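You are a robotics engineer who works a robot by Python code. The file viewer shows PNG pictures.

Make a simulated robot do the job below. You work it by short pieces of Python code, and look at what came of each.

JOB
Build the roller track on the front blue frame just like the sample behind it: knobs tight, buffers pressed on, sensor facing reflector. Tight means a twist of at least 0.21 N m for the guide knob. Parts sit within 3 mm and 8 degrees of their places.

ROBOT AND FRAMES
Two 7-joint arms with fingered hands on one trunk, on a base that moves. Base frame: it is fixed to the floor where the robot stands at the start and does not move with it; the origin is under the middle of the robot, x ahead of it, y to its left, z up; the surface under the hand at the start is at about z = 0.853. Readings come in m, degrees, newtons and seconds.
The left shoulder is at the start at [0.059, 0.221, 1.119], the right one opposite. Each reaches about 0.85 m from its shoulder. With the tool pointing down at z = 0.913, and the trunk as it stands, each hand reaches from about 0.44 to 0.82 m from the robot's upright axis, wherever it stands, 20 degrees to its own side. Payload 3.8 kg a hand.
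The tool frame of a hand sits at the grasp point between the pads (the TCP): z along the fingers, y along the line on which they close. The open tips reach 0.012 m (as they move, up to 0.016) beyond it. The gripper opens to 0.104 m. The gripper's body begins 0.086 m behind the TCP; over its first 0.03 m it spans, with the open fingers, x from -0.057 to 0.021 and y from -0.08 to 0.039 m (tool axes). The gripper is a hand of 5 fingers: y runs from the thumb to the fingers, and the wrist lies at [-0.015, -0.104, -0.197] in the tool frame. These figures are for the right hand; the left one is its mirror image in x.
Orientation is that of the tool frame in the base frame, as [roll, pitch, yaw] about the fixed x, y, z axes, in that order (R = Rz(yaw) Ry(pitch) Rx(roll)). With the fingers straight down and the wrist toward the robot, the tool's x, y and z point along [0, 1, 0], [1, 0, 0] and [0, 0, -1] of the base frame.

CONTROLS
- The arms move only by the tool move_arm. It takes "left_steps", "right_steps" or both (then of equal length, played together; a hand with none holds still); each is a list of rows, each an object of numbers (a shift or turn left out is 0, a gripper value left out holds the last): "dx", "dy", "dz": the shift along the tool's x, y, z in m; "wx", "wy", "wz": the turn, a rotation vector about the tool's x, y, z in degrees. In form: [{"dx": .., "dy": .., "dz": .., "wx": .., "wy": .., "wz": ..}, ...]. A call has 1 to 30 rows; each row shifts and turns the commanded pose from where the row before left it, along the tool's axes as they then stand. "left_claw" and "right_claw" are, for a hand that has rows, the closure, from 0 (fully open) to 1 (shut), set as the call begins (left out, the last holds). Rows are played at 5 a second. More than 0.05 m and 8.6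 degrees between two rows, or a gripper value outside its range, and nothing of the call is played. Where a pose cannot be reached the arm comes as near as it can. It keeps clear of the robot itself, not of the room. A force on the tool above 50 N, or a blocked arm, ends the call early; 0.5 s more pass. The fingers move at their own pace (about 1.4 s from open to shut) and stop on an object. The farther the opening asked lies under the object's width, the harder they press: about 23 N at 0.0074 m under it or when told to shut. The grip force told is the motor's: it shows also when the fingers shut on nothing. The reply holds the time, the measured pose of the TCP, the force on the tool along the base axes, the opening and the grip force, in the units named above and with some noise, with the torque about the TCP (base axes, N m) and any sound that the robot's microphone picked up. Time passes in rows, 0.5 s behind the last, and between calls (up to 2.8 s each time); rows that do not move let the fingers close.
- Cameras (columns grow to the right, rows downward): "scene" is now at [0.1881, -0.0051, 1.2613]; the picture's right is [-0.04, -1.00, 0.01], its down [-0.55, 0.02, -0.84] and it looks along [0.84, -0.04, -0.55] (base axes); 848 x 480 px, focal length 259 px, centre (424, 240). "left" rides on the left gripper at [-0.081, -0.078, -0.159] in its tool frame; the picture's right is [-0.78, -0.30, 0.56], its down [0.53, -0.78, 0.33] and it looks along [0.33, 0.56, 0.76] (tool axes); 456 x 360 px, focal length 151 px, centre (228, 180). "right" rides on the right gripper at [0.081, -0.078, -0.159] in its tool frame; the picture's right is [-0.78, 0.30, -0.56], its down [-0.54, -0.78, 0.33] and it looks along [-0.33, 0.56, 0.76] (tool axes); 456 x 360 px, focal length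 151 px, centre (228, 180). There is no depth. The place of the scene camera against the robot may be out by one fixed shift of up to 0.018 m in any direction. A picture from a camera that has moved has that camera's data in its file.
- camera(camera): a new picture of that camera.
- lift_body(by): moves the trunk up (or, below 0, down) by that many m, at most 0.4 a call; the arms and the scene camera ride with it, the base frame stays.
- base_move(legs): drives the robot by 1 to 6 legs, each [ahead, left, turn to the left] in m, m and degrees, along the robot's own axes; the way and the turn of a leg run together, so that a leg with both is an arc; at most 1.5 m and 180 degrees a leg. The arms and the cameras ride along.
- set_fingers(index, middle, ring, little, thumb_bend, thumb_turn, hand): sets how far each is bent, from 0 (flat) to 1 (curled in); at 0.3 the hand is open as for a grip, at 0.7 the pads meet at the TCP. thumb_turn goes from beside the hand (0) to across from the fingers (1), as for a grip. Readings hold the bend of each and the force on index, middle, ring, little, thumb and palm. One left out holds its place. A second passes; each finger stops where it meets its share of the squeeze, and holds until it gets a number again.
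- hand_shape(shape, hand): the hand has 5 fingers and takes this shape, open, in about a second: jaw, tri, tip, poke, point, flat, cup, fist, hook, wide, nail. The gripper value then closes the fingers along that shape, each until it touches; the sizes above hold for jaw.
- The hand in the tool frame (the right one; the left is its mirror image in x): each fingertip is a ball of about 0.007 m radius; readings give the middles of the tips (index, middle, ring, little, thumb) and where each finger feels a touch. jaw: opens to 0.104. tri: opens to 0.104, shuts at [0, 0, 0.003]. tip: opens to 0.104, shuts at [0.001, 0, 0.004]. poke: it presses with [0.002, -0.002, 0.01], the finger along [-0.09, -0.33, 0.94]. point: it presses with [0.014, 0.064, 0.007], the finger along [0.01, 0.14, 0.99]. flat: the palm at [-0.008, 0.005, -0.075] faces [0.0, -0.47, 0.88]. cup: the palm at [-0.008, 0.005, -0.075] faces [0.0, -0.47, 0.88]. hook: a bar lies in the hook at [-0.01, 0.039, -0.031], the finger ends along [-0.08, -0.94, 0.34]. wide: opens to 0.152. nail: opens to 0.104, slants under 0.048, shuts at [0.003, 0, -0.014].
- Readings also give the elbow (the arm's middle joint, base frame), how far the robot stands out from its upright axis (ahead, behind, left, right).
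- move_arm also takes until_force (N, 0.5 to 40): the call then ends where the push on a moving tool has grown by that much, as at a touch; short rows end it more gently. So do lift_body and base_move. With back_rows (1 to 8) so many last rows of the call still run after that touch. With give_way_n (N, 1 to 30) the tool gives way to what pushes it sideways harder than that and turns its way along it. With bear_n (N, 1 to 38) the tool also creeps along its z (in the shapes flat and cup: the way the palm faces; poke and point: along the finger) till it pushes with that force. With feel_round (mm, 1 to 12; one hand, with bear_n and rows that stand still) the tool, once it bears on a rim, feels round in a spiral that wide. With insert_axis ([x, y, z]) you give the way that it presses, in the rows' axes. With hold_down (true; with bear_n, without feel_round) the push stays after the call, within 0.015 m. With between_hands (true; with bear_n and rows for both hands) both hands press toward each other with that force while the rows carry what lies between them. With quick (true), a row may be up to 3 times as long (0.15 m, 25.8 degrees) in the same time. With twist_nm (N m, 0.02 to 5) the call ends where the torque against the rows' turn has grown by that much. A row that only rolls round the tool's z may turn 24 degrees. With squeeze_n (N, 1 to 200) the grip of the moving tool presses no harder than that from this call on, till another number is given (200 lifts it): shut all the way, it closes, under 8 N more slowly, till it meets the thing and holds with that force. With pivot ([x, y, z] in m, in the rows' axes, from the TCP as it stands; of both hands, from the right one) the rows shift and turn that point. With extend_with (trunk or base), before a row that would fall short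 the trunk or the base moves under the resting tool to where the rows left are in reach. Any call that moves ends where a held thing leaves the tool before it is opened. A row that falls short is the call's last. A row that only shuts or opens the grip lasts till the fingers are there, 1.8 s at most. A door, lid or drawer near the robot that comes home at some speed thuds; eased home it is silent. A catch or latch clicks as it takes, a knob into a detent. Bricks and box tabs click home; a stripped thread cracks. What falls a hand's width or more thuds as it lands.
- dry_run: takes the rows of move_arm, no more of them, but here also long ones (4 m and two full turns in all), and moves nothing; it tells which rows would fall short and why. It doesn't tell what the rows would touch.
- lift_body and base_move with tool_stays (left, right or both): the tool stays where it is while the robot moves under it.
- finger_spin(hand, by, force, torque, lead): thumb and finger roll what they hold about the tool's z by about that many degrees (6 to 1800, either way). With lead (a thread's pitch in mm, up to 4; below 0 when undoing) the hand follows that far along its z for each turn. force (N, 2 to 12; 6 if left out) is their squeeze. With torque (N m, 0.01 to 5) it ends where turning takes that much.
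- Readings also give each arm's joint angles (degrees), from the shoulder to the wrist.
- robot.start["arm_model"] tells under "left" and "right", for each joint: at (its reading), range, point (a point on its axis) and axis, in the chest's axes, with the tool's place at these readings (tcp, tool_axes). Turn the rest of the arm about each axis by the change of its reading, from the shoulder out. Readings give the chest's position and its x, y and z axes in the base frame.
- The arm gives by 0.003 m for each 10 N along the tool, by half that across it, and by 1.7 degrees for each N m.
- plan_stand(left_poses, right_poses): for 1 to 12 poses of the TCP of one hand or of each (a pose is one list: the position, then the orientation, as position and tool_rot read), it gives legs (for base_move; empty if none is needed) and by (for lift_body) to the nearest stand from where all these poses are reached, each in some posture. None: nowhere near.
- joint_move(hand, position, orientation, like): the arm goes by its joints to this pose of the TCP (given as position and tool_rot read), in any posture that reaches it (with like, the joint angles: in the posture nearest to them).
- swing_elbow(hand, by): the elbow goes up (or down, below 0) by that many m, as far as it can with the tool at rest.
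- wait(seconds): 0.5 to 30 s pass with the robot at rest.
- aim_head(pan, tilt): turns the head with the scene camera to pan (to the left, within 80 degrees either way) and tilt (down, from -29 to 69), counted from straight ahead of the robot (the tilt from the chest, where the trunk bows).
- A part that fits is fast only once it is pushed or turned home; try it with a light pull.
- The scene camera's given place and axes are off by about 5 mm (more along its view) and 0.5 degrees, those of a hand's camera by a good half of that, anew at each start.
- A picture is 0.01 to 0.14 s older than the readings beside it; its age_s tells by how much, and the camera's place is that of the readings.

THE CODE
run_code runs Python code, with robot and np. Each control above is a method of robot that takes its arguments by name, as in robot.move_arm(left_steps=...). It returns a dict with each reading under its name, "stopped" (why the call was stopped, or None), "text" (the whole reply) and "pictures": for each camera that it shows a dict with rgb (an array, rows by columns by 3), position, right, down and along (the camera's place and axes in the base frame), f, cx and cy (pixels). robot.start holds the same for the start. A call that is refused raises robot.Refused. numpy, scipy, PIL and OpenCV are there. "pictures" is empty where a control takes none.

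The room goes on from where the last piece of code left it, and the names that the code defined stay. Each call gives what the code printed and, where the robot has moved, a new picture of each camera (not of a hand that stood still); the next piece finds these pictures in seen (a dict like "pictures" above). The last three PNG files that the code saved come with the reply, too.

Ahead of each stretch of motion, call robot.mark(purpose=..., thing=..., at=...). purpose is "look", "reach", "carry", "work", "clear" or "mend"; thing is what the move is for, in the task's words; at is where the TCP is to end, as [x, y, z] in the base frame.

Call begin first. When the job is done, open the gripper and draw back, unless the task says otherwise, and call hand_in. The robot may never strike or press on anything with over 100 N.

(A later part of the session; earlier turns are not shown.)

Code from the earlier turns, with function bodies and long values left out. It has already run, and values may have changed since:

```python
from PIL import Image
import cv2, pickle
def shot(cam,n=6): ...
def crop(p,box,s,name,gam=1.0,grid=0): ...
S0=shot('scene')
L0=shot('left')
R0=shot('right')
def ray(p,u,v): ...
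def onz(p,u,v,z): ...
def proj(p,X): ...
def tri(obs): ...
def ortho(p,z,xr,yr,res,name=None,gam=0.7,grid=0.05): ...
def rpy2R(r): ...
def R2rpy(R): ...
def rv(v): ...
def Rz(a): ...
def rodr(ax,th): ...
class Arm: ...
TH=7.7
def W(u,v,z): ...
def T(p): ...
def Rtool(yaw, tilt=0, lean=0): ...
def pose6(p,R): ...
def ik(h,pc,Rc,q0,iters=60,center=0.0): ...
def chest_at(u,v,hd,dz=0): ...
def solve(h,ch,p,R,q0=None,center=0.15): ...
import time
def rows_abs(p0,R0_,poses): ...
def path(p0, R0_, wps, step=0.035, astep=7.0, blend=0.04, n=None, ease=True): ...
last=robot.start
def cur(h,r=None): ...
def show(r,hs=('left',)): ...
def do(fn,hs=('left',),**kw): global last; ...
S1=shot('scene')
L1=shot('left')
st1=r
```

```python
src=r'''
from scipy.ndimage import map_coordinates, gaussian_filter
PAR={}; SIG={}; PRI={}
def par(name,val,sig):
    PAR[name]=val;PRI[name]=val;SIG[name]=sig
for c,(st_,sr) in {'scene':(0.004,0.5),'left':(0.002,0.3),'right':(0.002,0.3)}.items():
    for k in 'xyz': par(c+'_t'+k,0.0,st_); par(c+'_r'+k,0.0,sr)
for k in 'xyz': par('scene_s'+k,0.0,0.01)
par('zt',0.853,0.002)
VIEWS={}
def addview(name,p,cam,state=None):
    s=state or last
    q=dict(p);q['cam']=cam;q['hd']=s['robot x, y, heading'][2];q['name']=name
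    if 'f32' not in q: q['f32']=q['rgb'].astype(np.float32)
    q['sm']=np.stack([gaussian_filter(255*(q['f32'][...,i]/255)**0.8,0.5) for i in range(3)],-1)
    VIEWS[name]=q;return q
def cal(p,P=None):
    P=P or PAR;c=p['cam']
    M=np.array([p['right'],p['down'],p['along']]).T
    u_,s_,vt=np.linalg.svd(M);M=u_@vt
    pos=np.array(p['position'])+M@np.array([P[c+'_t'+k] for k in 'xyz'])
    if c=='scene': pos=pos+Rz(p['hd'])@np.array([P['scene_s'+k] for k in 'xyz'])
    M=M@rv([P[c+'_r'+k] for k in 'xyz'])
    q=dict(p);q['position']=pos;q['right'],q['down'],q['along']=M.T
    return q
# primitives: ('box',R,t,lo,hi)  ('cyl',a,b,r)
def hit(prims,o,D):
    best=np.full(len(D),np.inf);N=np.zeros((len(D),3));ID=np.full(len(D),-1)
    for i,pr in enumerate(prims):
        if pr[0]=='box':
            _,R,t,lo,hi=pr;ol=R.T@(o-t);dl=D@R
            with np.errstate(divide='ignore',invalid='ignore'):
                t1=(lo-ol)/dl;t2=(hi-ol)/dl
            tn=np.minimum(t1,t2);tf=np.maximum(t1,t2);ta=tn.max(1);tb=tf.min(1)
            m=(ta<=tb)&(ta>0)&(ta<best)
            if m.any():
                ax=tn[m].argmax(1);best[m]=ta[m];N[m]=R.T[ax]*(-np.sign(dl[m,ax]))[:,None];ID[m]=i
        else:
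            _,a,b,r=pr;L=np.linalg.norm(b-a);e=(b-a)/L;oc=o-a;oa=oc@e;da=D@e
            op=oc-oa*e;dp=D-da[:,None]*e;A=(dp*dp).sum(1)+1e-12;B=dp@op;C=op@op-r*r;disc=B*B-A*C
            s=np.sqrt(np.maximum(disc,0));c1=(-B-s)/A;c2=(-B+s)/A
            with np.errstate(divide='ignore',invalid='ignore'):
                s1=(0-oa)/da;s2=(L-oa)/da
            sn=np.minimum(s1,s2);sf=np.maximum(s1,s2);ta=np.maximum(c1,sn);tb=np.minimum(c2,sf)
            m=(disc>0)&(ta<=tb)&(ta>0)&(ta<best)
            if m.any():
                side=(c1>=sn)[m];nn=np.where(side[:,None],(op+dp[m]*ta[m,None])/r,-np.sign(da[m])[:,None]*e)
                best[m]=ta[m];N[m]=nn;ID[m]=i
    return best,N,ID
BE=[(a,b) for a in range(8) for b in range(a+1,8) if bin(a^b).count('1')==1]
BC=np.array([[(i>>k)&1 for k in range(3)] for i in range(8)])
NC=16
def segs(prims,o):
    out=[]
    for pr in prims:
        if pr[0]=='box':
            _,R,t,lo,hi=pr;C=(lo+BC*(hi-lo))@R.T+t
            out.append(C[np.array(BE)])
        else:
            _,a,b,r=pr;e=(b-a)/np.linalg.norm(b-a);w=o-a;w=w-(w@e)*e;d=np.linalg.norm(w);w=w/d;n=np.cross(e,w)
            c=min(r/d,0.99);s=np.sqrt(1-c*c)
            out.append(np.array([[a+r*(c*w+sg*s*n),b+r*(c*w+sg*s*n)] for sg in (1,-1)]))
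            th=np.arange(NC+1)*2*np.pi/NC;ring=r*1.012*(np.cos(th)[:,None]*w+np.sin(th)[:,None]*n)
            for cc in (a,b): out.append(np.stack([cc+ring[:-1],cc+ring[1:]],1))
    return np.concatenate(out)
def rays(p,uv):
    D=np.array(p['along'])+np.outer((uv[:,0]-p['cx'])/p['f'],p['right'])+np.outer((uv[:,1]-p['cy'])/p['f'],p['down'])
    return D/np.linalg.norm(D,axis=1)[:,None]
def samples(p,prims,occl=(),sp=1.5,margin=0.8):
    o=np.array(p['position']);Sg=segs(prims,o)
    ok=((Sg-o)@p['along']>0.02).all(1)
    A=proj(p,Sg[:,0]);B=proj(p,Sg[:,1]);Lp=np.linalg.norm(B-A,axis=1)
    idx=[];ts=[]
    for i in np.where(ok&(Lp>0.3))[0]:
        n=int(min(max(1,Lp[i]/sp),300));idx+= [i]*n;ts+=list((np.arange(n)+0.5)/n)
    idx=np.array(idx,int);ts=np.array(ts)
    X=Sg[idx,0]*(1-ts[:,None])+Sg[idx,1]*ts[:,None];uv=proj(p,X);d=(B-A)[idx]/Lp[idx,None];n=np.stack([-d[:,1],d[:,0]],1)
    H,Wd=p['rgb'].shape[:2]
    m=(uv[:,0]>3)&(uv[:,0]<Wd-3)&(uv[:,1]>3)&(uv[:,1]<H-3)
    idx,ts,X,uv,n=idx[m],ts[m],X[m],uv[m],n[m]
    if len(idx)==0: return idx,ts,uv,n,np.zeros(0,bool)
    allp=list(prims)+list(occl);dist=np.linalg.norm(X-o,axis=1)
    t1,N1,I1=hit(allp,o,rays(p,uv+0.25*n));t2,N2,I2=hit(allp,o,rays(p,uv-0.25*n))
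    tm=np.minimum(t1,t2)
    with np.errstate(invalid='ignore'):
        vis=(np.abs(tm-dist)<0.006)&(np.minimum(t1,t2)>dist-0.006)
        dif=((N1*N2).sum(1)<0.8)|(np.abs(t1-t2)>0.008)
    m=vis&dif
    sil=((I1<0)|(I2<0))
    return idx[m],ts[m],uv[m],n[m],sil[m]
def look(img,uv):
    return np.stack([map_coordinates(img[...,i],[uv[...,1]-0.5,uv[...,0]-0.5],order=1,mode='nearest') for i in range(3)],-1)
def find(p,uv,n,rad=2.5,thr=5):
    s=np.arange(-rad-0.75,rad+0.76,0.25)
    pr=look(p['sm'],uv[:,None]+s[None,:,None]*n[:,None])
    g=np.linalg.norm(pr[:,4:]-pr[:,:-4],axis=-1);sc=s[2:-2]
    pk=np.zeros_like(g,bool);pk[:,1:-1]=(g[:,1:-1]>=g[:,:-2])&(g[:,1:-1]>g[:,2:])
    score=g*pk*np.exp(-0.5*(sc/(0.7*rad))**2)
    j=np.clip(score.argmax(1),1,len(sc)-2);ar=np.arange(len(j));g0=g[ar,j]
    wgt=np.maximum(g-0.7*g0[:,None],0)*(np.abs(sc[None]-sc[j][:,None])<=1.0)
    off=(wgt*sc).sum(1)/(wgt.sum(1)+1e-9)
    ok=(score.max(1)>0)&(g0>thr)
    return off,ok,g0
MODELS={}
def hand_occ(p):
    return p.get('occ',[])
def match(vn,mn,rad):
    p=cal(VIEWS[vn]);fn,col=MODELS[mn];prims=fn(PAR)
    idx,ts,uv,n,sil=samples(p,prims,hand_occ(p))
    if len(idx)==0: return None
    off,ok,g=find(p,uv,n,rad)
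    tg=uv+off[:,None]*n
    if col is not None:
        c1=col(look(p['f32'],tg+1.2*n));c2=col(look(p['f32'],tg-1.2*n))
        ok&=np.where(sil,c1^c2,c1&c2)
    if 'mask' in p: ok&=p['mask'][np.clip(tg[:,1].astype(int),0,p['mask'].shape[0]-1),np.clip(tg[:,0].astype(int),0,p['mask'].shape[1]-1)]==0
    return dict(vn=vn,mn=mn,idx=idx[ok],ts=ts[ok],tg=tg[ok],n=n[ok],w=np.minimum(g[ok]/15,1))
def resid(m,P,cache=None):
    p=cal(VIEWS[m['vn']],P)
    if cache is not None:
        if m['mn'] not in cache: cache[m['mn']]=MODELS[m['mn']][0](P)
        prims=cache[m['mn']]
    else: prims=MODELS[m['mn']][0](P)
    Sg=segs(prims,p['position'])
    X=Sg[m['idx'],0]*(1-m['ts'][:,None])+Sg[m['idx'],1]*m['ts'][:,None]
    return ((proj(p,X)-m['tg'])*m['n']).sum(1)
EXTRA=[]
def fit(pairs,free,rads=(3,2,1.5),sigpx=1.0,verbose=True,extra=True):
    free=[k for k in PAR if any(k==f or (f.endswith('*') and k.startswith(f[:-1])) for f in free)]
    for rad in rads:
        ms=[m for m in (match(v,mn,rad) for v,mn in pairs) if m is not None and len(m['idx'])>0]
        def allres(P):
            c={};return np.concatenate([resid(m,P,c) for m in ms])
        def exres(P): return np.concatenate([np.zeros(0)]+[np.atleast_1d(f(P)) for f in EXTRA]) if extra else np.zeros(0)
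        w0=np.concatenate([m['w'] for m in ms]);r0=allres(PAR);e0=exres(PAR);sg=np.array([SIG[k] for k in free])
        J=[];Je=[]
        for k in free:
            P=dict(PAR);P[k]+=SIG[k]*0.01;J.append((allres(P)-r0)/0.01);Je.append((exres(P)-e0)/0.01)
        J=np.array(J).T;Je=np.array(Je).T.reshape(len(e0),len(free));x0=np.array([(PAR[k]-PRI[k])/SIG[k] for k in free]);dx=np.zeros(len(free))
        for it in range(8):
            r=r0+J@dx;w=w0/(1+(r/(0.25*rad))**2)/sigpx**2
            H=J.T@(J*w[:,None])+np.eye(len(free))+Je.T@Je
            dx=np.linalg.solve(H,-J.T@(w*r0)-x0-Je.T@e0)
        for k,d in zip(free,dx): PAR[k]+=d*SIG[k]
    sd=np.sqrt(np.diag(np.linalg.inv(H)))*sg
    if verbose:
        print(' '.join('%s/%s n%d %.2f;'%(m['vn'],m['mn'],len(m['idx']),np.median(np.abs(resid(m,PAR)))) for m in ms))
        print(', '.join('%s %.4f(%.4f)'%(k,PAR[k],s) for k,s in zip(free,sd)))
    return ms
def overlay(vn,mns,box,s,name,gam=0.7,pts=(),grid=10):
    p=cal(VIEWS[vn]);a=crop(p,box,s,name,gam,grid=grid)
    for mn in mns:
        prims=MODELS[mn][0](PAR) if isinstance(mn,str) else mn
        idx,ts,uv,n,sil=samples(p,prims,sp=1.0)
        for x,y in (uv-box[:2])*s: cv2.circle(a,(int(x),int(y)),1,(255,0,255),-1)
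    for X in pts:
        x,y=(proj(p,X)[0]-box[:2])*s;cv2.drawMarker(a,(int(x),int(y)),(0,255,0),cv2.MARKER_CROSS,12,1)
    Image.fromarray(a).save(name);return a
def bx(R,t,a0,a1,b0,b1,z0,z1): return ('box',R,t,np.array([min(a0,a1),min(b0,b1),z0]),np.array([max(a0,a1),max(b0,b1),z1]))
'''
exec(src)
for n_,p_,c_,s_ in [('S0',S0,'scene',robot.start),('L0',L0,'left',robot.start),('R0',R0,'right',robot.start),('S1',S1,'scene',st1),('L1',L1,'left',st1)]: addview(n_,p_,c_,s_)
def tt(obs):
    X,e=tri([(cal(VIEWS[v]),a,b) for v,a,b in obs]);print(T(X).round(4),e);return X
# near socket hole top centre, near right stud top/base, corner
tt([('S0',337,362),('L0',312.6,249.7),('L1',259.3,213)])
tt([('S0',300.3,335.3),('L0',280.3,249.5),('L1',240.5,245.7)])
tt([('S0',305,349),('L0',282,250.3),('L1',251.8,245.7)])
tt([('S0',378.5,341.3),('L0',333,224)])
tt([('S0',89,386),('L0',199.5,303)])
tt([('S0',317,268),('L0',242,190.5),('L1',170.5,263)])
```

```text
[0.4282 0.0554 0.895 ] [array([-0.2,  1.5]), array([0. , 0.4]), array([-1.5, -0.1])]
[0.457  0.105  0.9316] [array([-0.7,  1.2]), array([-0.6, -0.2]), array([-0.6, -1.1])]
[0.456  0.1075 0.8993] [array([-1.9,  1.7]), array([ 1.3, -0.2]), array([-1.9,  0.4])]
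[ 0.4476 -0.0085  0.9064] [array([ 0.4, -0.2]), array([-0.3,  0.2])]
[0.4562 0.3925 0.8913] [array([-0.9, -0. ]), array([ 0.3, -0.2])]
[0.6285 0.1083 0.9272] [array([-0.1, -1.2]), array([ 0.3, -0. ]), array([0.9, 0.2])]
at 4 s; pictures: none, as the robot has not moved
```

```python
for k,v,s in [('f_u',0.538,0.01),('f_v',0.207,0.01),('f_yaw',0,1),('f_p',0.04,0.0005),('f_sw',0.009,0.002),('f_hb',0.032,0.004),('f_ht',0.043,0.004),('f_ai',0.074,0.004),('f_ao',0.091,0.004),
  ('f_bl',0.183,0.004),('f_br',-0.213,0.004),('f_g',-0.194,0.004),('f_gw',0.010,0.002),('f_ga',0.082,0.003),('f_gz',0.02,0.004),('f_sb',-0.151,0.004),('f_sa',0.11,0.004),('f_so',0.015,0.002),('f_sh',0.0065,0.001),('f_sz',0.036,0.004),
  ('f_cz',0.008,0.002),('f_cl',0.15,0.004),('f_cr',-0.185,0.004),('f_st',0.1,0.002),('f_sta',0.0825,0.002),('f_stz',0.077,0.004)]: par(k,v,s)
def fpose(P=None):
    P=P or PAR;return Rz(TH+P['f_yaw']),W(P['f_u'],P['f_v'],P['zt'])
def FW(a,b,z):
    R,t=fpose();return R@np.array([a,b,z])+t
def m_frame(P):
    R,t=fpose(P);o=[];p=P['f_p'];sw=P['f_sw']/2;g0=P['f_g']-P['f_gw']/2;g1=P['f_g']+P['f_gw']/2
    for s in (-1,1):
        ai,ao=s*P['f_ai'],s*P['f_ao']
        o.append(bx(R,t,ai,ao,g1,P['f_bl'],0,P['f_hb']))
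        ed=[g1]+[x for k in range(-4,5) for x in (k*p-sw,k*p+sw)]+[P['f_bl']]
        for i in range(0,len(ed),2): o.append(bx(R,t,ai,ao,ed[i],ed[i+1],P['f_hb'],P['f_ht']))
        o.append(bx(R,t,ai,ao,P['f_br'],g0,0,P['f_ht']))
        o.append(bx(R,t,s*P['f_ga'],ao,g0,g1,0,P['f_ht']))
        o.append(bx(R,t,ai,s*P['f_ga'],g0,g1,0,P['f_gz']))
        sa,sb,so,sh,sz=P['f_sa'],P['f_sb'],P['f_so'],P['f_sh'],P['f_sz']
        o.append(bx(R,t,ao,s*(sa-sh),sb-so,sb+so,0,sz));o.append(bx(R,t,s*(sa+sh),s*(sa+so),sb-so,sb+so,0,sz))
        o.append(bx(R,t,s*(sa-sh),s*(sa+sh),sb-so,sb-sh,0,sz));o.append(bx(R,t,s*(sa-sh),s*(sa+sh),sb+sh,sb+so,0,sz))
        o.append(bx(R,t,s*(sa-sh),s*(sa+sh),sb-sh,sb+sh,0,0.008))
    o.append(bx(R,t,-P['f_ai'],P['f_ai'],P['f_cl'],P['f_bl'],0,P['f_cz']))
    o.append(bx(R,t,-P['f_ai'],P['f_ai'],P['f_br'],P['f_cr'],0,P['f_cz']))
    return o
def m_studs(P):
    R,t=fpose(P)
    return [('cyl',R@np.array([s*P['f_sta'],b*P['f_st'],P['f_ht']])+t,R@np.array([s*P['f_sta'],b*P['f_st'],P['f_stz']])+t,0.003) for s in (-1,1) for b in (-1,1)]
blue=lambda c:(c[...,2]>1.25*c[...,0]+4)&(c[...,2]>0.95*c[...,1])
MODELS['frame']=(m_frame,blue);MODELS['studs']=(m_studs,None)
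pairs=[(v,'frame') for v in ['S0','L0','R0','S1','L1']]
t0=time.time()
fit(pairs,['f_u','f_v','f_yaw','scene*','left*','right*'],rads=(5,4,3));print(time.time()-t0)
fit(pairs,['f_*','scene*','left*','right*','zt'],rads=(3,2,2,1.5));print(time.time()-t0)
overlay('S0',['frame','studs'],(80,255,400,410),5,'a.png')
overlay('L1',['frame','studs'],(160,170,310,360),6,'b.png')
overlay('L0',['frame','studs'],(180,155,345,315),6,'c.png');
```

```text
S0/frame n1609 0.76; L0/frame n752 0.45; R0/frame n444 0.53; S1/frame n1465 0.74; L1/frame n933 0.50;
scene_tx 0.0012(0.0037), scene_rx 1.1608(0.0534), scene_ty 0.0020(0.0037), scene_ry -1.4220(0.1615), scene_tz -0.0006(0.0037), scene_rz 0.4754(0.1035), left_tx 0.0070(0.0007), left_rx -0.3180(0.1350), left_ty 0.0049(0.0008), left_ry -0.6865(0.1143), left_tz 0.0067(0.0004), left_rz 0.2313(0.1488), right_tx -0.0052(0.0014), right_rx -0.1053(0.1692), right_ty 0.0003(0.0013), right_ry -0.3434(0.1755), right_tz -0.0008(0.0014), right_rz 0.1755(0.1648), scene_sx -0.0104(0.0038), scene_sy -0.0074(0.0038), scene_sz -0.0085(0.0037), f_u 0.5356(0.0004), f_v 0.2117(0.0004), f_yaw 0.6260(0.1840)
1.899954080581665
S0/frame n1622 0.19; L0/frame n797 0.22; R0/frame n466 0.20; S1/frame n1440 0.20; L1/frame n925 0.18;
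scene_tx 0.0001(0.0037), scene_rx 0.3783(0.0810), scene_ty -0.0001(0.0037), scene_ry -0.0725(0.1697), scene_tz -0.0021(0.0037), scene_rz -0.0264(0.1086), left_tx 0.0005(0.0009), left_rx -0.1283(0.1390), left_ty 0.0036(0.0009), left_ry -0.1323(0.1250), left_tz 0.0031(0.0011), left_rz 0.1252(0.1520), right_tx -0.0005(0.0016), right_rx 0.2186(0.1791), right_ty -0.0002(0.0015), right_ry -0.4057(0.1828), right_tz -0.0023(0.0016), right_rz 0.0102(0.1694), scene_sx -0.0108(0.0038), scene_sy -0.0001(0.0039), scene_sz 0.0074(0.0039), zt 0.8550(0.0015), f_u 0.5361(0.0005), f_v 0.2097(0.0005), f_yaw 0.4906(0.1899), f_p 0.0397(0.0001), f_sw 0.0105(0.0002), f_hb 0.0354(0.0003), f_ht 0.0488(0.0002), f_ai 0.0745(0.0003), f_ao 0.0906(0.0003), f_bl 0.1802(0.0006), f_br -0.2125(0.0006), f_g -0.1971(0.0007), f_gw 0.0105(0.0006), f_ga 0.0825(0.0006), f_gz 0.0243(0.0010), f_sb -0.1491(0.0005), f_sa 0.1095(0.0004), f_so 0.0149(0.0001), f_sh 0.0063(0.0002), f_sz 0.0385(0.0003), f_cz 0.0099(0.0003), f_cl 0.1498(0.0005), f_cr -0.1817(0.0006), f_st 0.1000(0.0020), f_sta 0.0825(0.0020), f_stz 0.0770(0.0040)
4.6261773109436035
at 4 s; pictures: a.png, b.png, c.png
```

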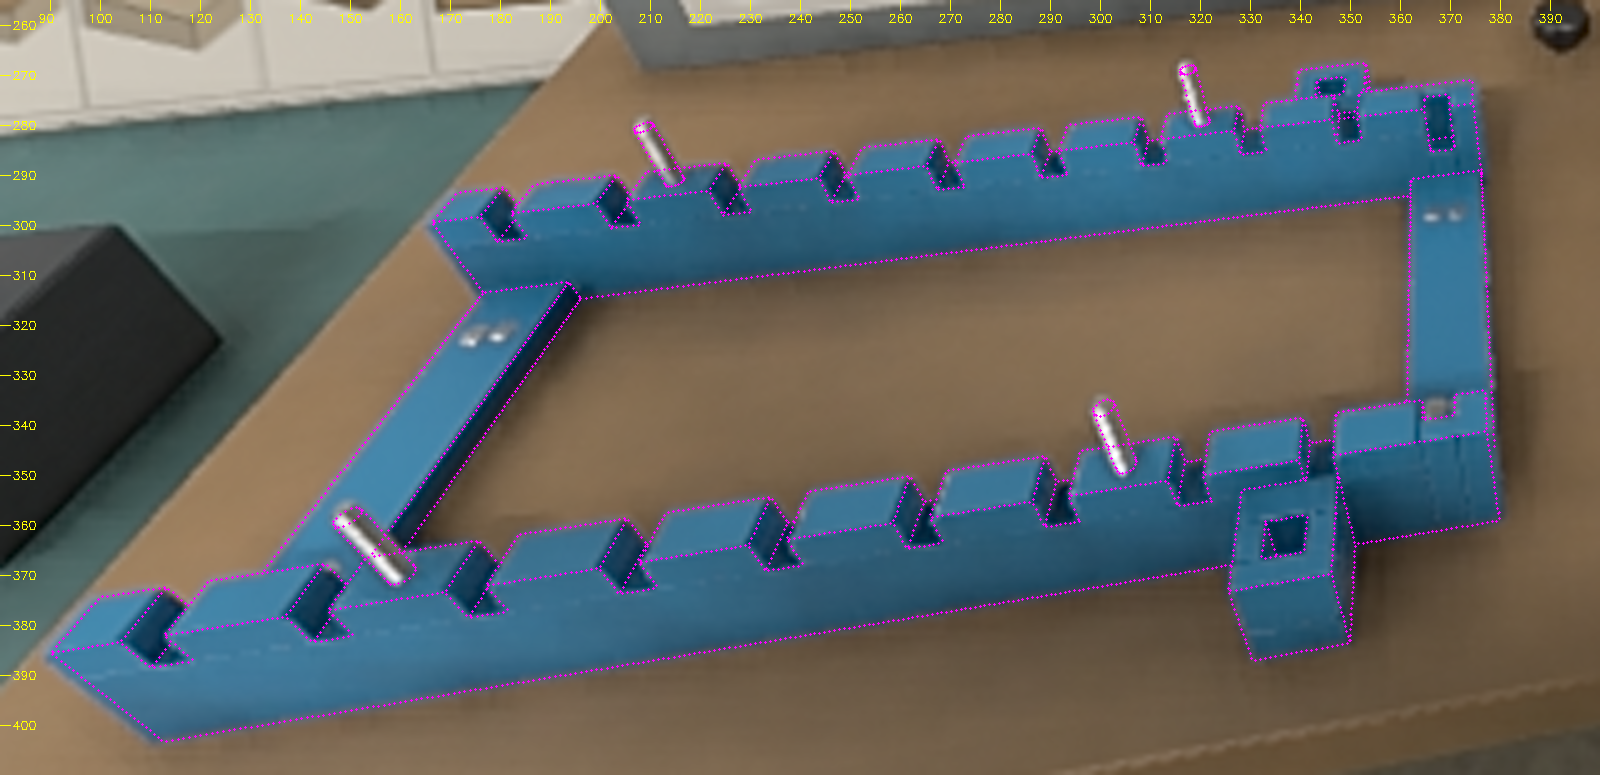

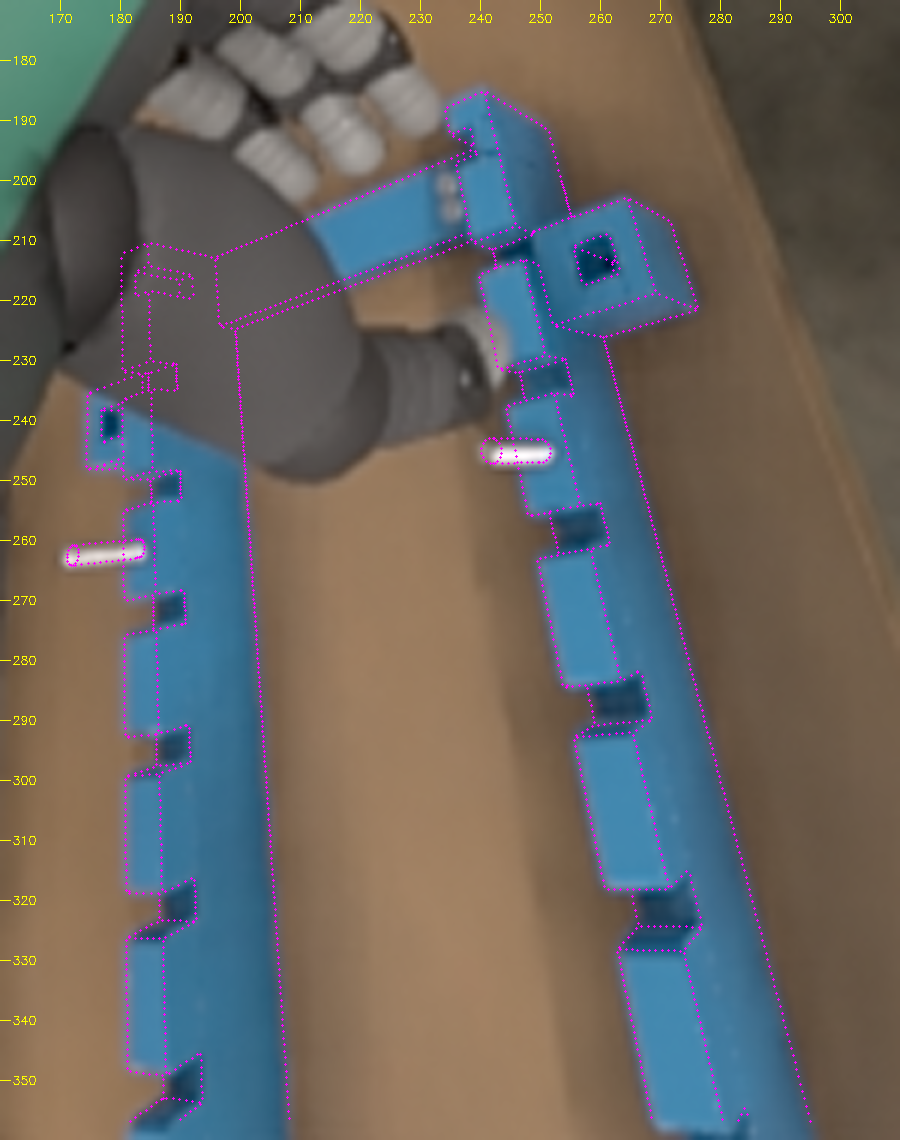

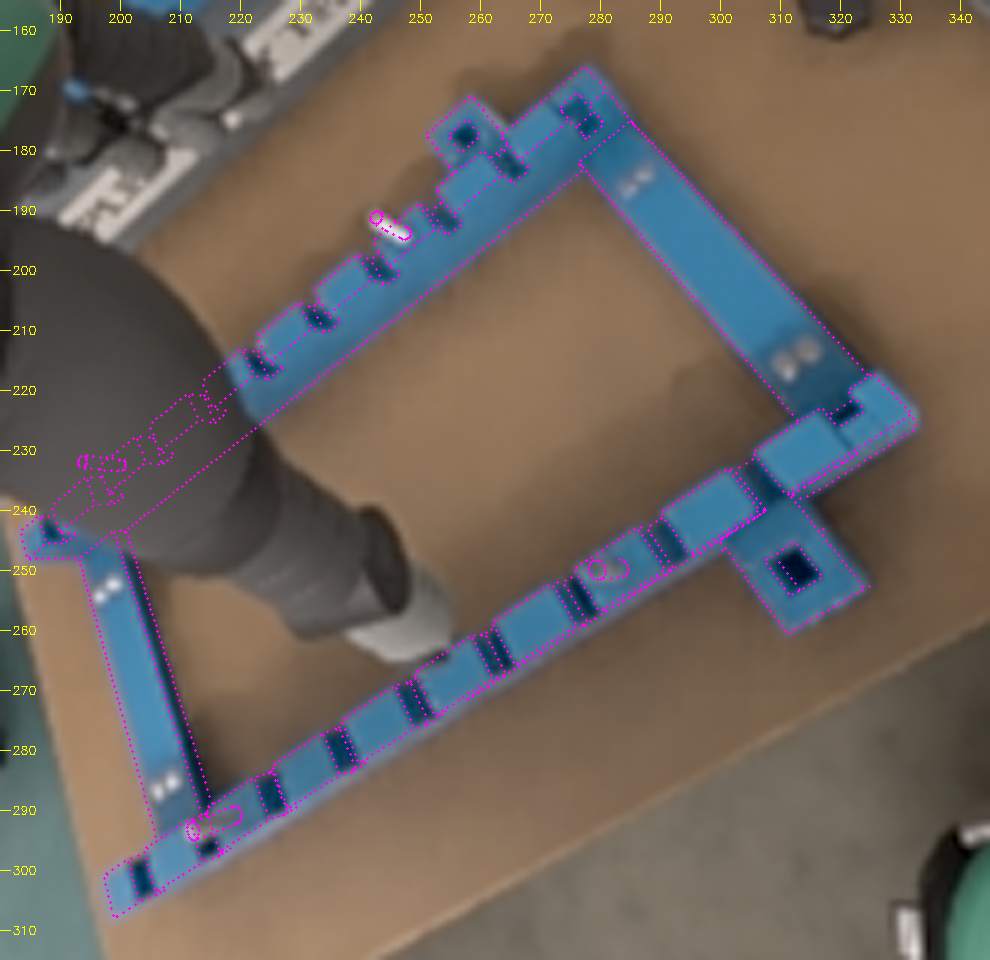

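```python
print([T(onz(cal(VIEWS['S0']),u,v,0.853+0.04)).round(4) for u,v in [(471.7,339.5),(498.3,336.3),(524.7,332),(549,328),(574,324),(597.5,320.5),(620,317),(642,313.5),(663,310)]])
print([T(onz(cal(VIEWS['S0']),u,v,0.853+0.049)).round(4) for u,v in [(457.5,341),(675.5,306.5),(435,272),(604,252.5)]])
```

```text
[array([ 0.4317, -0.1597,  0.893 ]), array([ 0.43  , -0.2067,  0.893 ]), array([ 0.4304, -0.2558,  0.893 ]), array([ 0.4309, -0.3025,  0.893 ]), array([ 0.4311, -0.3521,  0.893 ]), array([ 0.4309, -0.3999,  0.893 ]), array([ 0.4309, -0.4473,  0.893 ]), array([ 0.4311, -0.4952,  0.893 ]), array([ 0.4316, -0.5427,  0.893 ])]
[array([ 0.4268, -0.1327,  0.902 ]), array([ 0.4288, -0.5622,  0.902 ]), array([ 0.6049, -0.1335,  0.902 ]), array([ 0.608 , -0.5612,  0.902 ])]
at 4 s; pictures: none, as the robot has not moved
```

```python
for k,v,s in [('k_u',0.517,0.01),('k_v',-0.35,0.01),('k_yaw',0.4,1),('k_p',0.048,0.001),('k_sw',0.0105,0.002),('k_hb',0.035,0.004),('k_ht',0.049,0.004),('k_ai',0.075,0.004),('k_ao',0.090,0.004),
  ('k_bl',0.215,0.004),('k_r',0.015,0.002),('k_l',0.072,0.003),('k_z',0.039,0.003),('k_ar',0.003,0.001),('k_al',0.087,0.003)]: par(k,v,s)
def kpose(P=None):
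    P=P or PAR;return Rz(TH+P['k_yaw']),W(P['k_u'],P['k_v'],P['zt'])
def KW(a,b,z):
    R,t=kpose();return R@np.array([a,b,z])+t
INRACK=list(range(9))
def m_rackwalls(P):
    R,t=kpose(P);o=[];p=P['k_p'];sw=P['k_sw']/2
    for s in (-1,1):
        ai,ao=s*P['k_ai'],s*P['k_ao']
        o.append(bx(R,t,ai,ao,-P['k_bl'],P['k_bl'],0,P['k_hb']))
        ed=[-P['k_bl']]+[x for k in range(-4,5) for x in (k*p-sw,k*p+sw)]+[P['k_bl']]
        for i in range(0,len(ed),2): o.append(bx(R,t,ai,ao,ed[i],ed[i+1],P['k_hb'],P['k_ht']))
    return o
def m_rack(P):
    R,t=kpose(P);o=m_rackwalls(P)
    for i in INRACK:
        b=(4-i)*P['k_p'];o.append(('cyl',R@np.array([-P['k_l'],b,P['k_z']])+t,R@np.array([P['k_l'],b,P['k_z']])+t,P['k_r']))
    return o
MODELS['rack']=(m_rack,None)
def polymask(shape,polys,s=1):
    m=np.zeros(shape[:2],np.uint8)
    for pl in polys: cv2.fillPoly(m,[np.round(np.array(pl)/s).astype(np.int32)],1)
    return m
VIEWS['R0']['mask']=polymask((360,456),[[(680,510),(800,455),(1368,600),(1368,1080),(950,1080),(590,800),(680,690),(790,590),(750,575)]],3)
VIEWS['L1']['mask']=polymask((360,456),[[(0,215),(170,146),(192,147),(216,158),(237,187),(247,235),(215,253),(165,235),(130,360),(0,360)]])
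fit([(v,'rack') for v in ['S0','L0','R0','L1']],['k_u','k_v','k_yaw'],rads=(3,2))
pairs=[(v,'frame') for v in ['S0','L0','R0','S1','L1']]+[(v,'rack') for v in ['S0','L0','R0','L1']]
fit(pairs,['f_*','k_*','scene*','left*','right*','zt'],rads=(2,2,1.5))
overlay('S0',['rack'],(425,240,685,370),6,'a.png')
overlay('R0',['rack'],(80,115,260,240),7,'b.png')
overlay('L0',['rack'],(320,40,456,210),7,'c.png');
```

```text
S0/rack n1719 0.34; L0/rack n920 0.42; R0/rack n1218 0.45; L1/rack n699 0.32;
k_u 0.5160(0.0001), k_v -0.3482(0.0001), k_yaw 0.6125(0.0282)
S0/frame n1615 0.18; L0/frame n788 0.24; R0/frame n467 0.19; S1/frame n1433 0.19; L1/frame n838 0.19; S0/rack n1631 0.20; L0/rack n869 0.25; R0/rack n1167 0.22; L1/rack n677 0.24;
scene_tx 0.0004(0.0037), scene_rx 0.3787(0.0597), scene_ty -0.0000(0.0037), scene_ry -0.2486(0.1417), scene_tz -0.0020(0.0037), scene_rz -0.0377(0.0910), left_tx 0.0003(0.0007), left_rx -0.2003(0.0980), left_ty 0.0028(0.0006), left_ry -0.0558(0.0723), left_tz 0.0035(0.0009), left_rz 0.0656(0.1264), right_tx -0.0016(0.0013), right_rx 0.1316(0.1524), right_ty -0.0012(0.0012), right_ry -0.1231(0.1075), right_tz -0.0040(0.0012), right_rz -0.0848(0.1271), scene_sx -0.0104(0.0038), scene_sy -0.0018(0.0038), scene_sz 0.0067(0.0039), zt 0.8540(0.0013), f_u 0.5363(0.0004), f_v 0.2096(0.0003), f_yaw 0.5766(0.1641), f_p 0.0398(0.0001), f_sw 0.0106(0.0002), f_hb 0.0354(0.0002), f_ht 0.0488(0.0002), f_ai 0.0746(0.0002), f_ao 0.0908(0.0002), f_bl 0.1807(0.0005), f_br -0.2126(0.0005), f_g -0.1974(0.0005), f_gw 0.0105(0.0006), f_ga 0.0825(0.0006), f_gz 0.0244(0.0010), f_sb -0.1495(0.0004), f_sa 0.1098(0.0003), f_so 0.0149(0.0001), f_sh 0.0063(0.0002), f_sz 0.0386(0.0003), f_cz 0.0100(0.0003), f_cl 0.1502(0.0004), f_cr -0.1819(0.0005), f_st 0.1000(0.0020), f_sta 0.0825(0.0020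), f_stz 0.0770(0.0040), k_u 0.5170(0.0014), k_v -0.3484(0.0012), k_yaw 0.6327(0.1640), k_p 0.0477(0.0001), k_sw 0.0115(0.0003), k_hb 0.0363(0.0005), k_ht 0.0484(0.0003), k_ai 0.0751(0.0002), k_ao 0.0900(0.0002), k_bl 0.2137(0.0006), k_r 0.0158(0.0001), k_l 0.0740(0.0003), k_z 0.0388(0.0003), k_ar 0.0030(0.0010), k_al 0.0870(0.0030)
at 4 s; pictures: a.png, b.png, c.png
```

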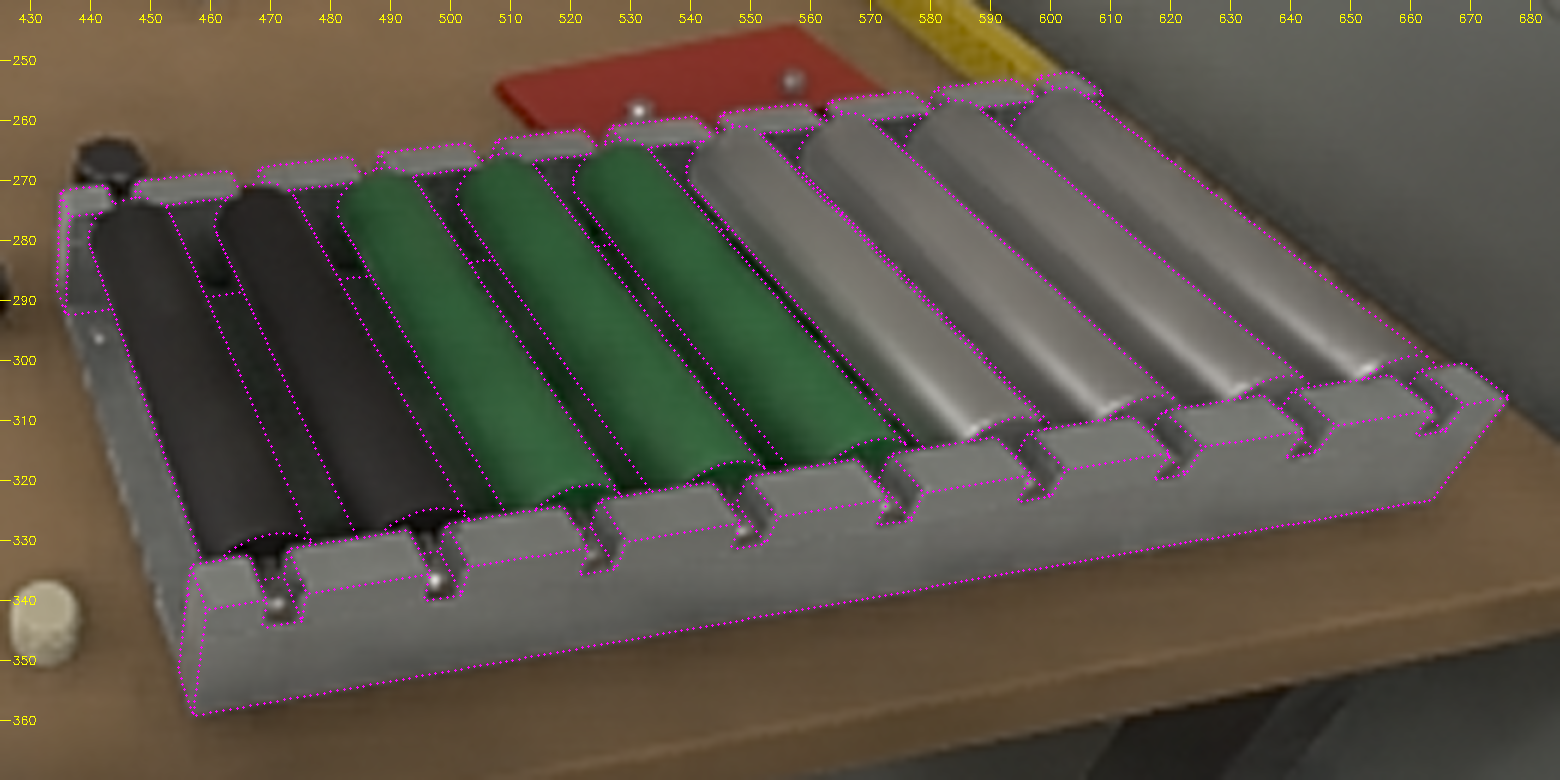

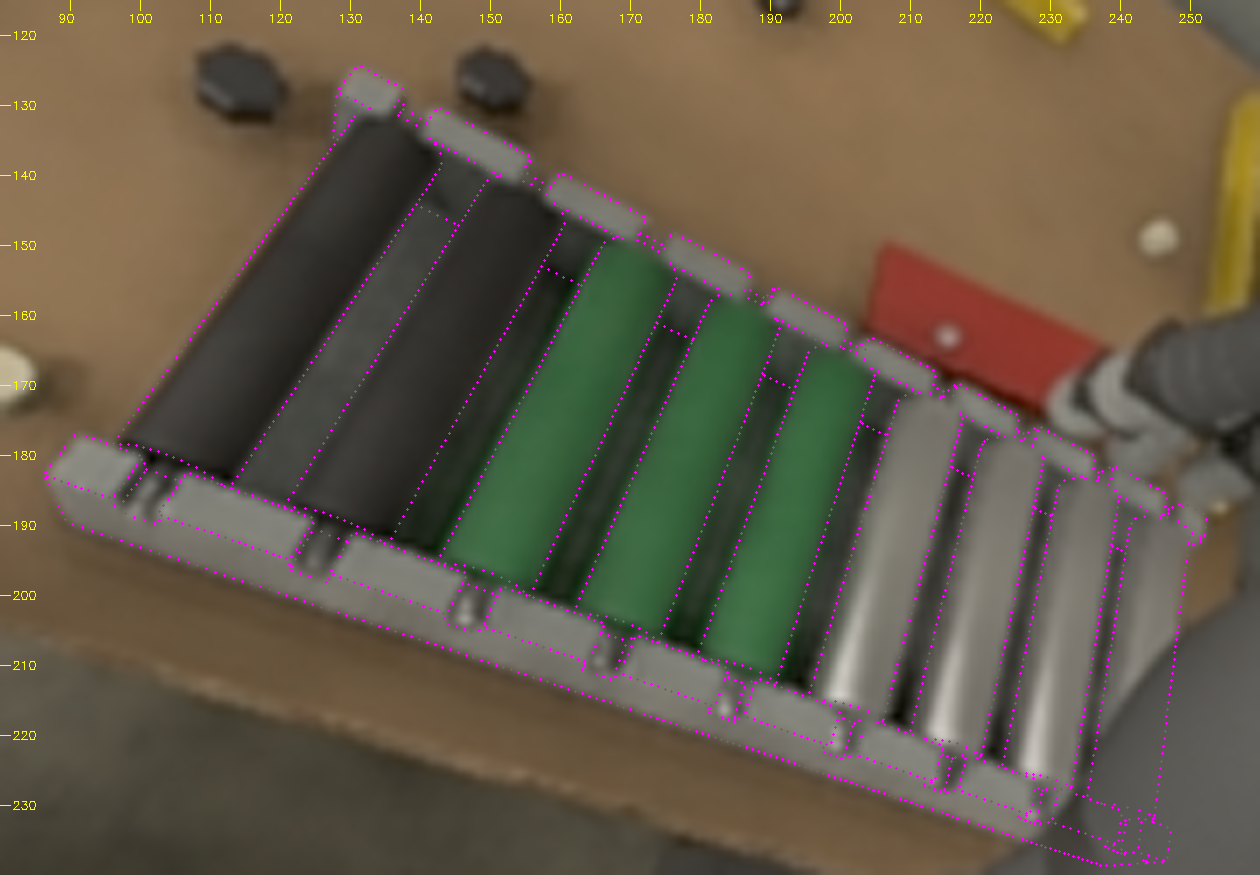

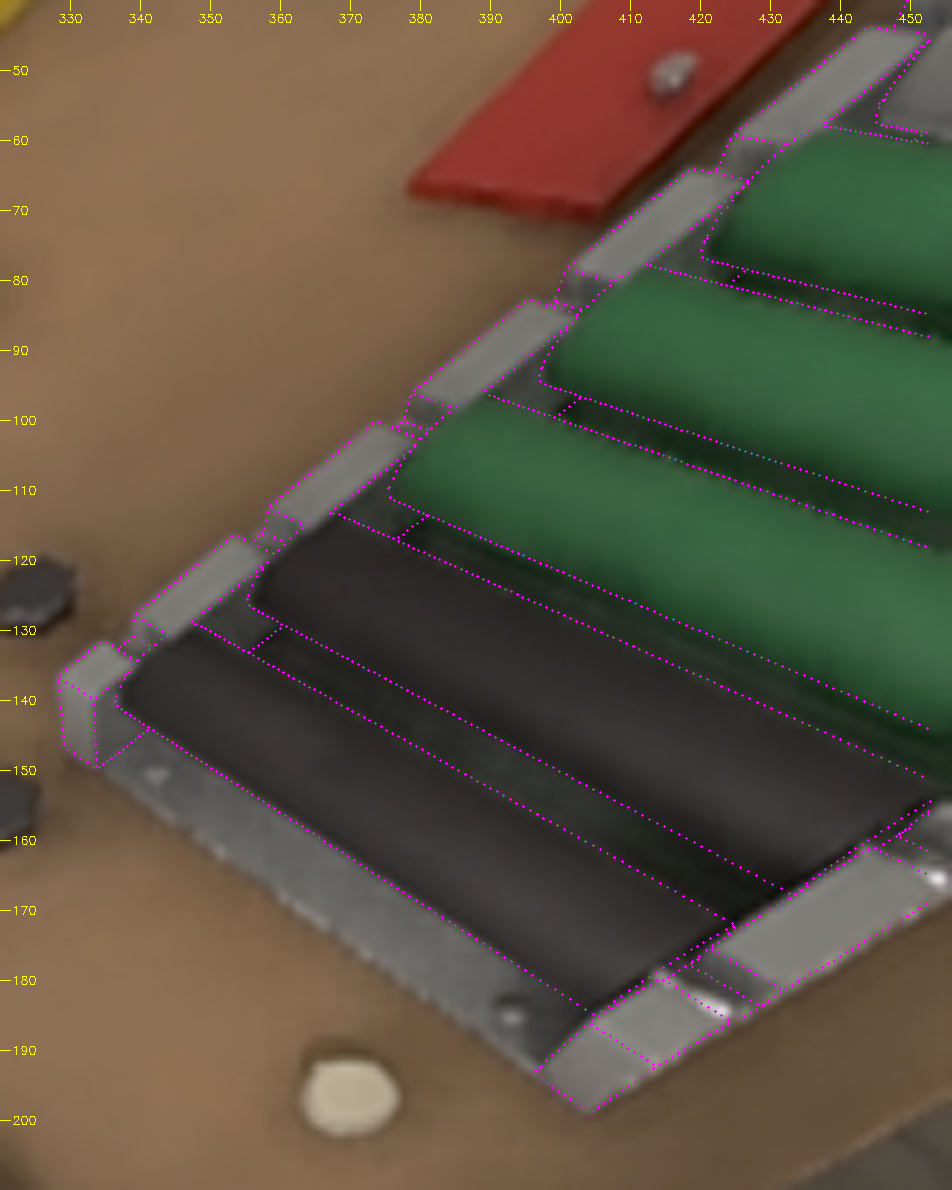

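```python
def plane_view(p,O,ex,ey,xr,yr,res,name=None,gam=0.6,grid=0.01,pts=()):
    xs=np.arange(xr[0],xr[1],res);ys=np.arange(yr[0],yr[1],res)
    X,Y=np.meshgrid(xs,ys)
    Pw=O+X.ravel()[:,None]*ex+Y.ravel()[:,None]*ey
    uv=proj(p,Pw).reshape(X.shape+(2,)).astype(np.float32)-0.5
    o=cv2.remap(p['f32'],uv[...,0],uv[...,1],cv2.INTER_CUBIC)
    o=(np.clip(o/255,0,1)**gam*255).astype(np.uint8).copy()
    if grid:
        gx=np.arange(np.ceil(xr[0]/grid-1e-6)*grid,xr[1],grid);gy=np.arange(np.ceil(yr[0]/grid-1e-6)*grid,yr[1],grid)
        for x in gx:
            cv2.putText(o,'%d'%round(x*1000),(int((x-xr[0])/res)-10,12),0,0.4,(255,255,0),1)
            for y in gy: cv2.drawMarker(o,(int(round((x-xr[0])/res)),int(round((y-yr[0])/res))),(255,255,0),cv2.MARKER_CROSS,5,1)
        for y in gy: cv2.putText(o,'%d'%round(y*1000),(2,int((y-yr[0])/res)+4),0,0.4,(255,255,0),1)
    for x,y,r in pts: cv2.circle(o,(int(round((x-xr[0])/res)),int(round((y-yr[0])/res))),int(round(r/res)),(0,255,0),1)
    if name: Image.fromarray(o).save(name)
    return o
p,R=cur('left',st1);ft=np.array(st1['left_fingertips'])
plane_view(cal(VIEWS['S1']),p-0.002*R[:,0],R[:,1],R[:,2],(-0.11,0.08),(-0.13,0.03),0.0002,'a.png',pts=[(ft[0,1],ft[0,2],0.007),(ft[4,1],ft[4,2],0.007)])
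pc=cal(VIEWS['L1']);a=crop(pc,(160,140,260,255),9,'b.png',0.6)
for f in ft:
    X=p+R@f;x,y=(proj(pc,X)[0]-[160,140])*9;cv2.circle(a,(int(x),int(y)),int(9*0.007*pc['f']/((X-pc['position'])@pc['along'])),(0,255,0),1)
Image.fromarray(a).save('b.png')
```

```text
at 4 s; pictures: a.png, b.png
```

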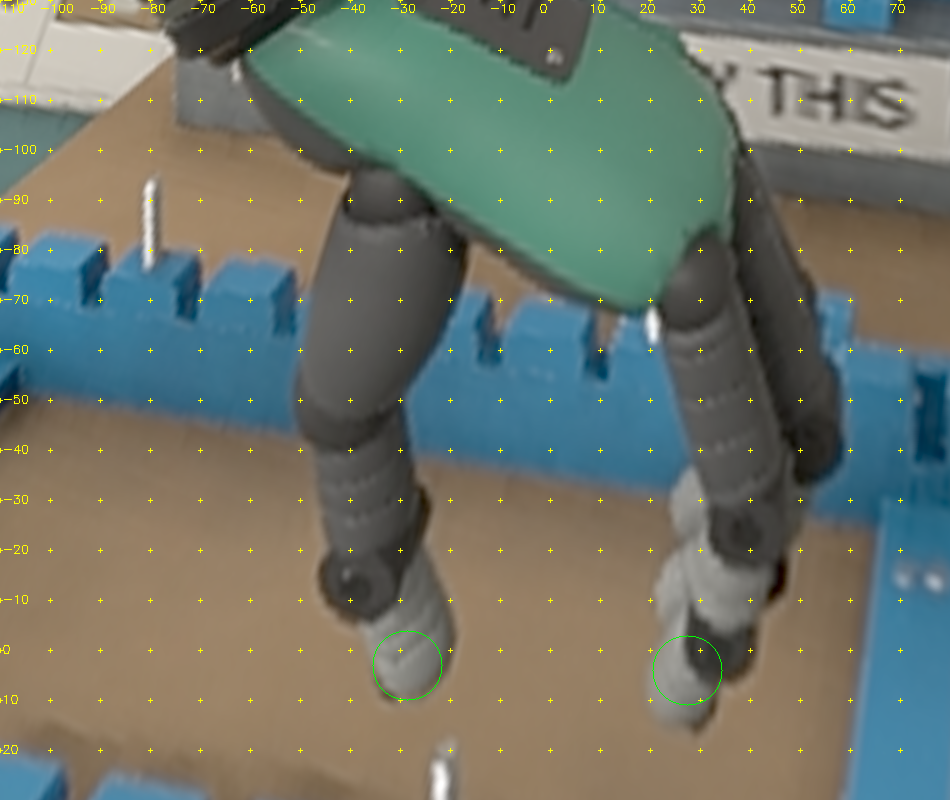

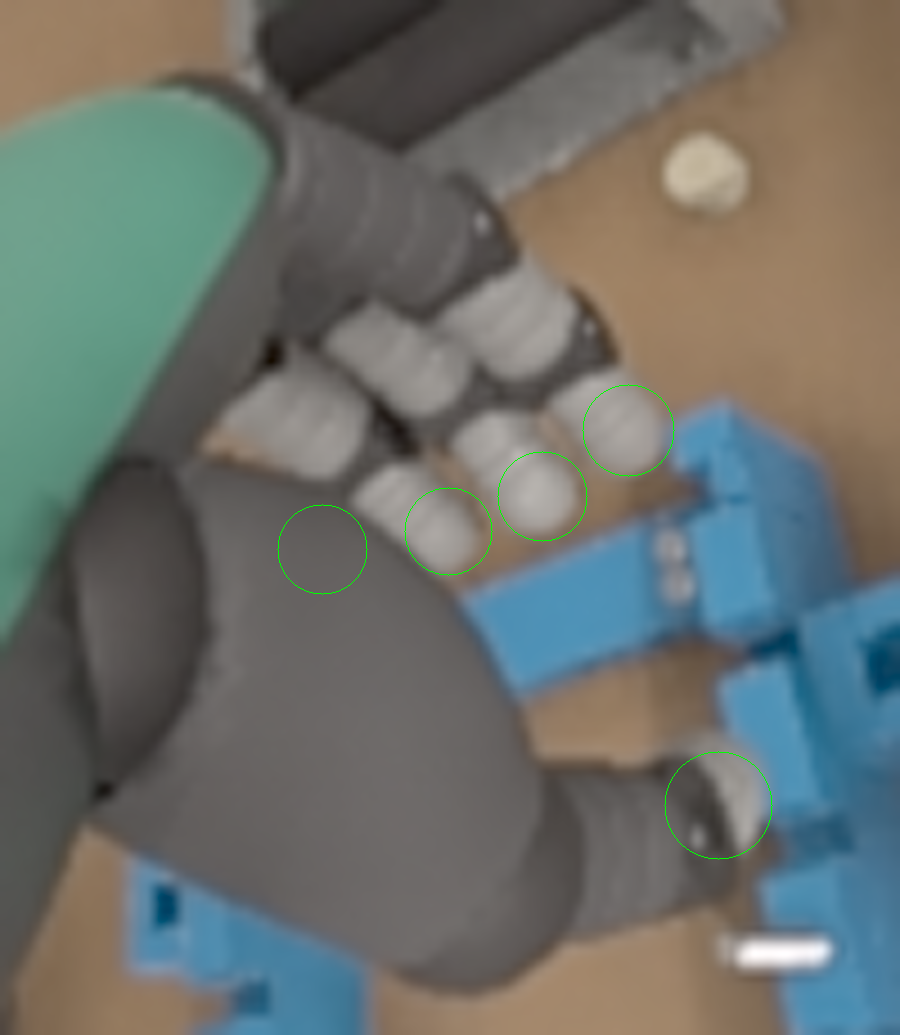

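```python
def rackpose(i,dz=0):  # i=0..8 from the left
    return KW(0,(4-i)*PAR['k_p'],PAR['k_z']+dz),Rtool(-90+PAR['k_yaw'])
def slotpose(i,dz=0,tilt=-30):
    return FW(0,(4-i)*PAR['f_p'],0.039+dz),Rtool(-90+PAR['f_yaw'],tilt)
poses={'r9':rackpose(8),'r9up':rackpose(8,0.07),'r6':rackpose(5),'r1':rackpose(0),'r1up':rackpose(0,0.07),'f9':slotpose(8),'f9up':slotpose(8,0.07),'f5':slotpose(4),'f5up':slotpose(4,0.07),'f1':slotpose(0),'f1up':slotpose(0,0.07)}
for stand in [(0.10,-0.15,-18,0),(0.09,-0.18,-14,0),(0.08,-0.17,-17,0.03)]:
    ch=chest_at(*stand);print(stand);q=np.array(last['left_joint angles'])
    for k,(p,R) in poses.items():
        q,err,mar,pts=solve('left',ch,p,R,q,center=0.05)
        print('  ',k,np.round(q),'err %.4f mar %.0f'%(err,mar),'elbow',T(pts[3]).round(2))
def leg_to(u,v,hd):
    x,y,h=last['robot x, y, heading'];th=np.radians(TH+hd-h);d=(Rz(h).T@(W(u,v,0)-[x,y,0]))[:2]
    Vm=np.eye(2) if abs(th)<1e-4 else np.array([[np.sin(th),-(1-np.cos(th))],[1-np.cos(th),np.sin(th)]])/th
    a=np.linalg.solve(Vm,d);return [float(a[0]),float(a[1]),float(np.degrees(th))]
print(leg_to(0.09,-0.17,-16))
```

```text
(0.1, -0.15, -18, 0)
   r9 [ 84.  -9. -72.  59.  71. -62.  -8.] err 0.0000 mar 14 elbow [ 0.46 -0.11  1.05]
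   r9up [ 94.  -9. -73.  59.  79. -65.  -6.] err 0.0000 mar 14 elbow [ 0.47 -0.12  1.1 ]
   r6 [ 83.  21. -76.  98.  74. -63.   2.] err 0.0000 mar 44 elbow [0.51 0.03 1.04]
   r1 [ 72.  70. -66. 129.  91. -58. -16.] err 0.0000 mar 15 elbow [0.42 0.26 1.07]
   r1up [ 79.  68. -60. 129.  99. -67. -13.] err 0.0000 mar 15 elbow [0.43 0.25 1.09]
   f9 [ 74.  87. -64. 128.  92. -85. -31.] err 0.0000 mar 16 elbow [0.35 0.31 1.11]
   f9up [ 82.  86. -59. 126. 100. -95. -30.] err 0.0000 mar 18 elbow [0.36 0.3  1.12]
   f5 [ 70. 111. -68. 120. 102. -77. -62.] err 0.0000 mar 24 elbow [0.25 0.33 1.17]
   f5up [ 69. 112. -55. 118. 109. -87. -62.] err 0.0000 mar 26 elbow [0.25 0.33 1.18]
   f1 [ 69. 116. -73.  97. 109. -78. -91.] err 0.0000 mar 31 elbow [0.23 0.33 1.18]
   f1up [ 68. 118. -62.  96. 111. -88. -91.] err 0.0000 mar 27 elbow [0.22 0.33 1.19]
(0.09, -0.18, -14, 0)
   r9 [ 84.  -9. -73.  61.  73. -63. -10.] err 0.0000 mar 14 elbow [ 0.45 -0.12  1.05]
   r9up [ 93.  -9. -73.  61.  81. -66.  -8.] err 0.0000 mar 14 elbow [ 0.46 -0.12  1.1 ]
   r6 [ 82.  21. -75.  97.  76. -63.  -3.] err 0.0000 mar 44 elbow [0.48 0.03 1.04]
   r1 [ 72.  68. -65. 126.  95. -60. -23.] err 0.0000 mar 18 elbow [0.39 0.24 1.07]
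   r1up [ 78.  67. -59. 125. 101. -69. -20.] err 0.0000 mar 19 elbow [0.39 0.24 1.08]
   f9 [ 75.  83. -65. 122.  92. -86. -37.] err 0.0000 mar 22 elbow [0.33 0.28 1.11]
   f9up [ 85.  82. -62. 121.  99. -96. -36.] err 0.0000 mar 19 elbow [0.34 0.28 1.12]
   f5 [ 72. 103. -67. 113. 100. -81. -66.] err 0.0000 mar 31 elbow [0.24 0.31 1.15]
   f5up [ 71. 103. -55. 111. 105. -91. -65.] err 0.0000 mar 24 elbow [0.24 0.31 1.16]
   f1 [ 66. 107. -67.  88. 107. -81. -94.] err 0.0000 mar 34 elbow [0.23 0.31 1.16]
   f1up [ 63. 109. -55.  87. 108. -91. -94.] err 0.0000 mar 24 elbow [0.22 0.31 1.18]
(0.08, -0.17, -17, 0.03)
   r9 [ 81.  -7. -72.  59.  70. -61. -12.] err 0.0000 mar 16 elbow [ 0.44 -0.12  1.06]
   r9up [ 89.  -7. -72.  60.  77. -64.  -9.] err 0.0000 mar 16 elbow [ 0.45 -0.12  1.11]
   r6 [ 78.  23. -74.  96.  73. -61.  -4.] err 0.0000 mar 46 elbow [0.48 0.03 1.05]
   r1 [ 66.  70. -64. 125.  91. -57. -24.] err 0.0000 mar 19 elbow [0.39 0.24 1.09]
   r1up [ 72.  69. -58. 126.  98. -65. -21.] err 0.0000 mar 18 elbow [0.39 0.24 1.11]
   f9 [ 68.  86. -63. 122.  90. -81. -37.] err 0.0000 mar 22 elbow [0.33 0.29 1.14]
   f9up [ 76.  85. -58. 122.  96. -91. -36.] err 0.0000 mar 22 elbow [0.33 0.29 1.14]
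   f5 [ 65. 106. -67. 113. 101. -73. -66.] err 0.0000 mar 31 elbow [0.25 0.31 1.19]
   f5up [ 66. 108. -57. 113. 106. -84. -66.] err 0.0000 mar 31 elbow [0.24 0.31 1.2 ]
   f1 [ 64. 109. -72.  89. 109. -75. -95.] err 0.0000 mar 38 elbow [0.23 0.31 1.2 ]
   f1up [ 65. 112. -63.  89. 109. -85. -94.] err 0.0000 mar 30 elbow [0.23 0.31 1.21]
[0.12362320374589149, -0.15059474237432002, -8.200000000000001]
at 4 s; pictures: none, as the robot has not moved
```

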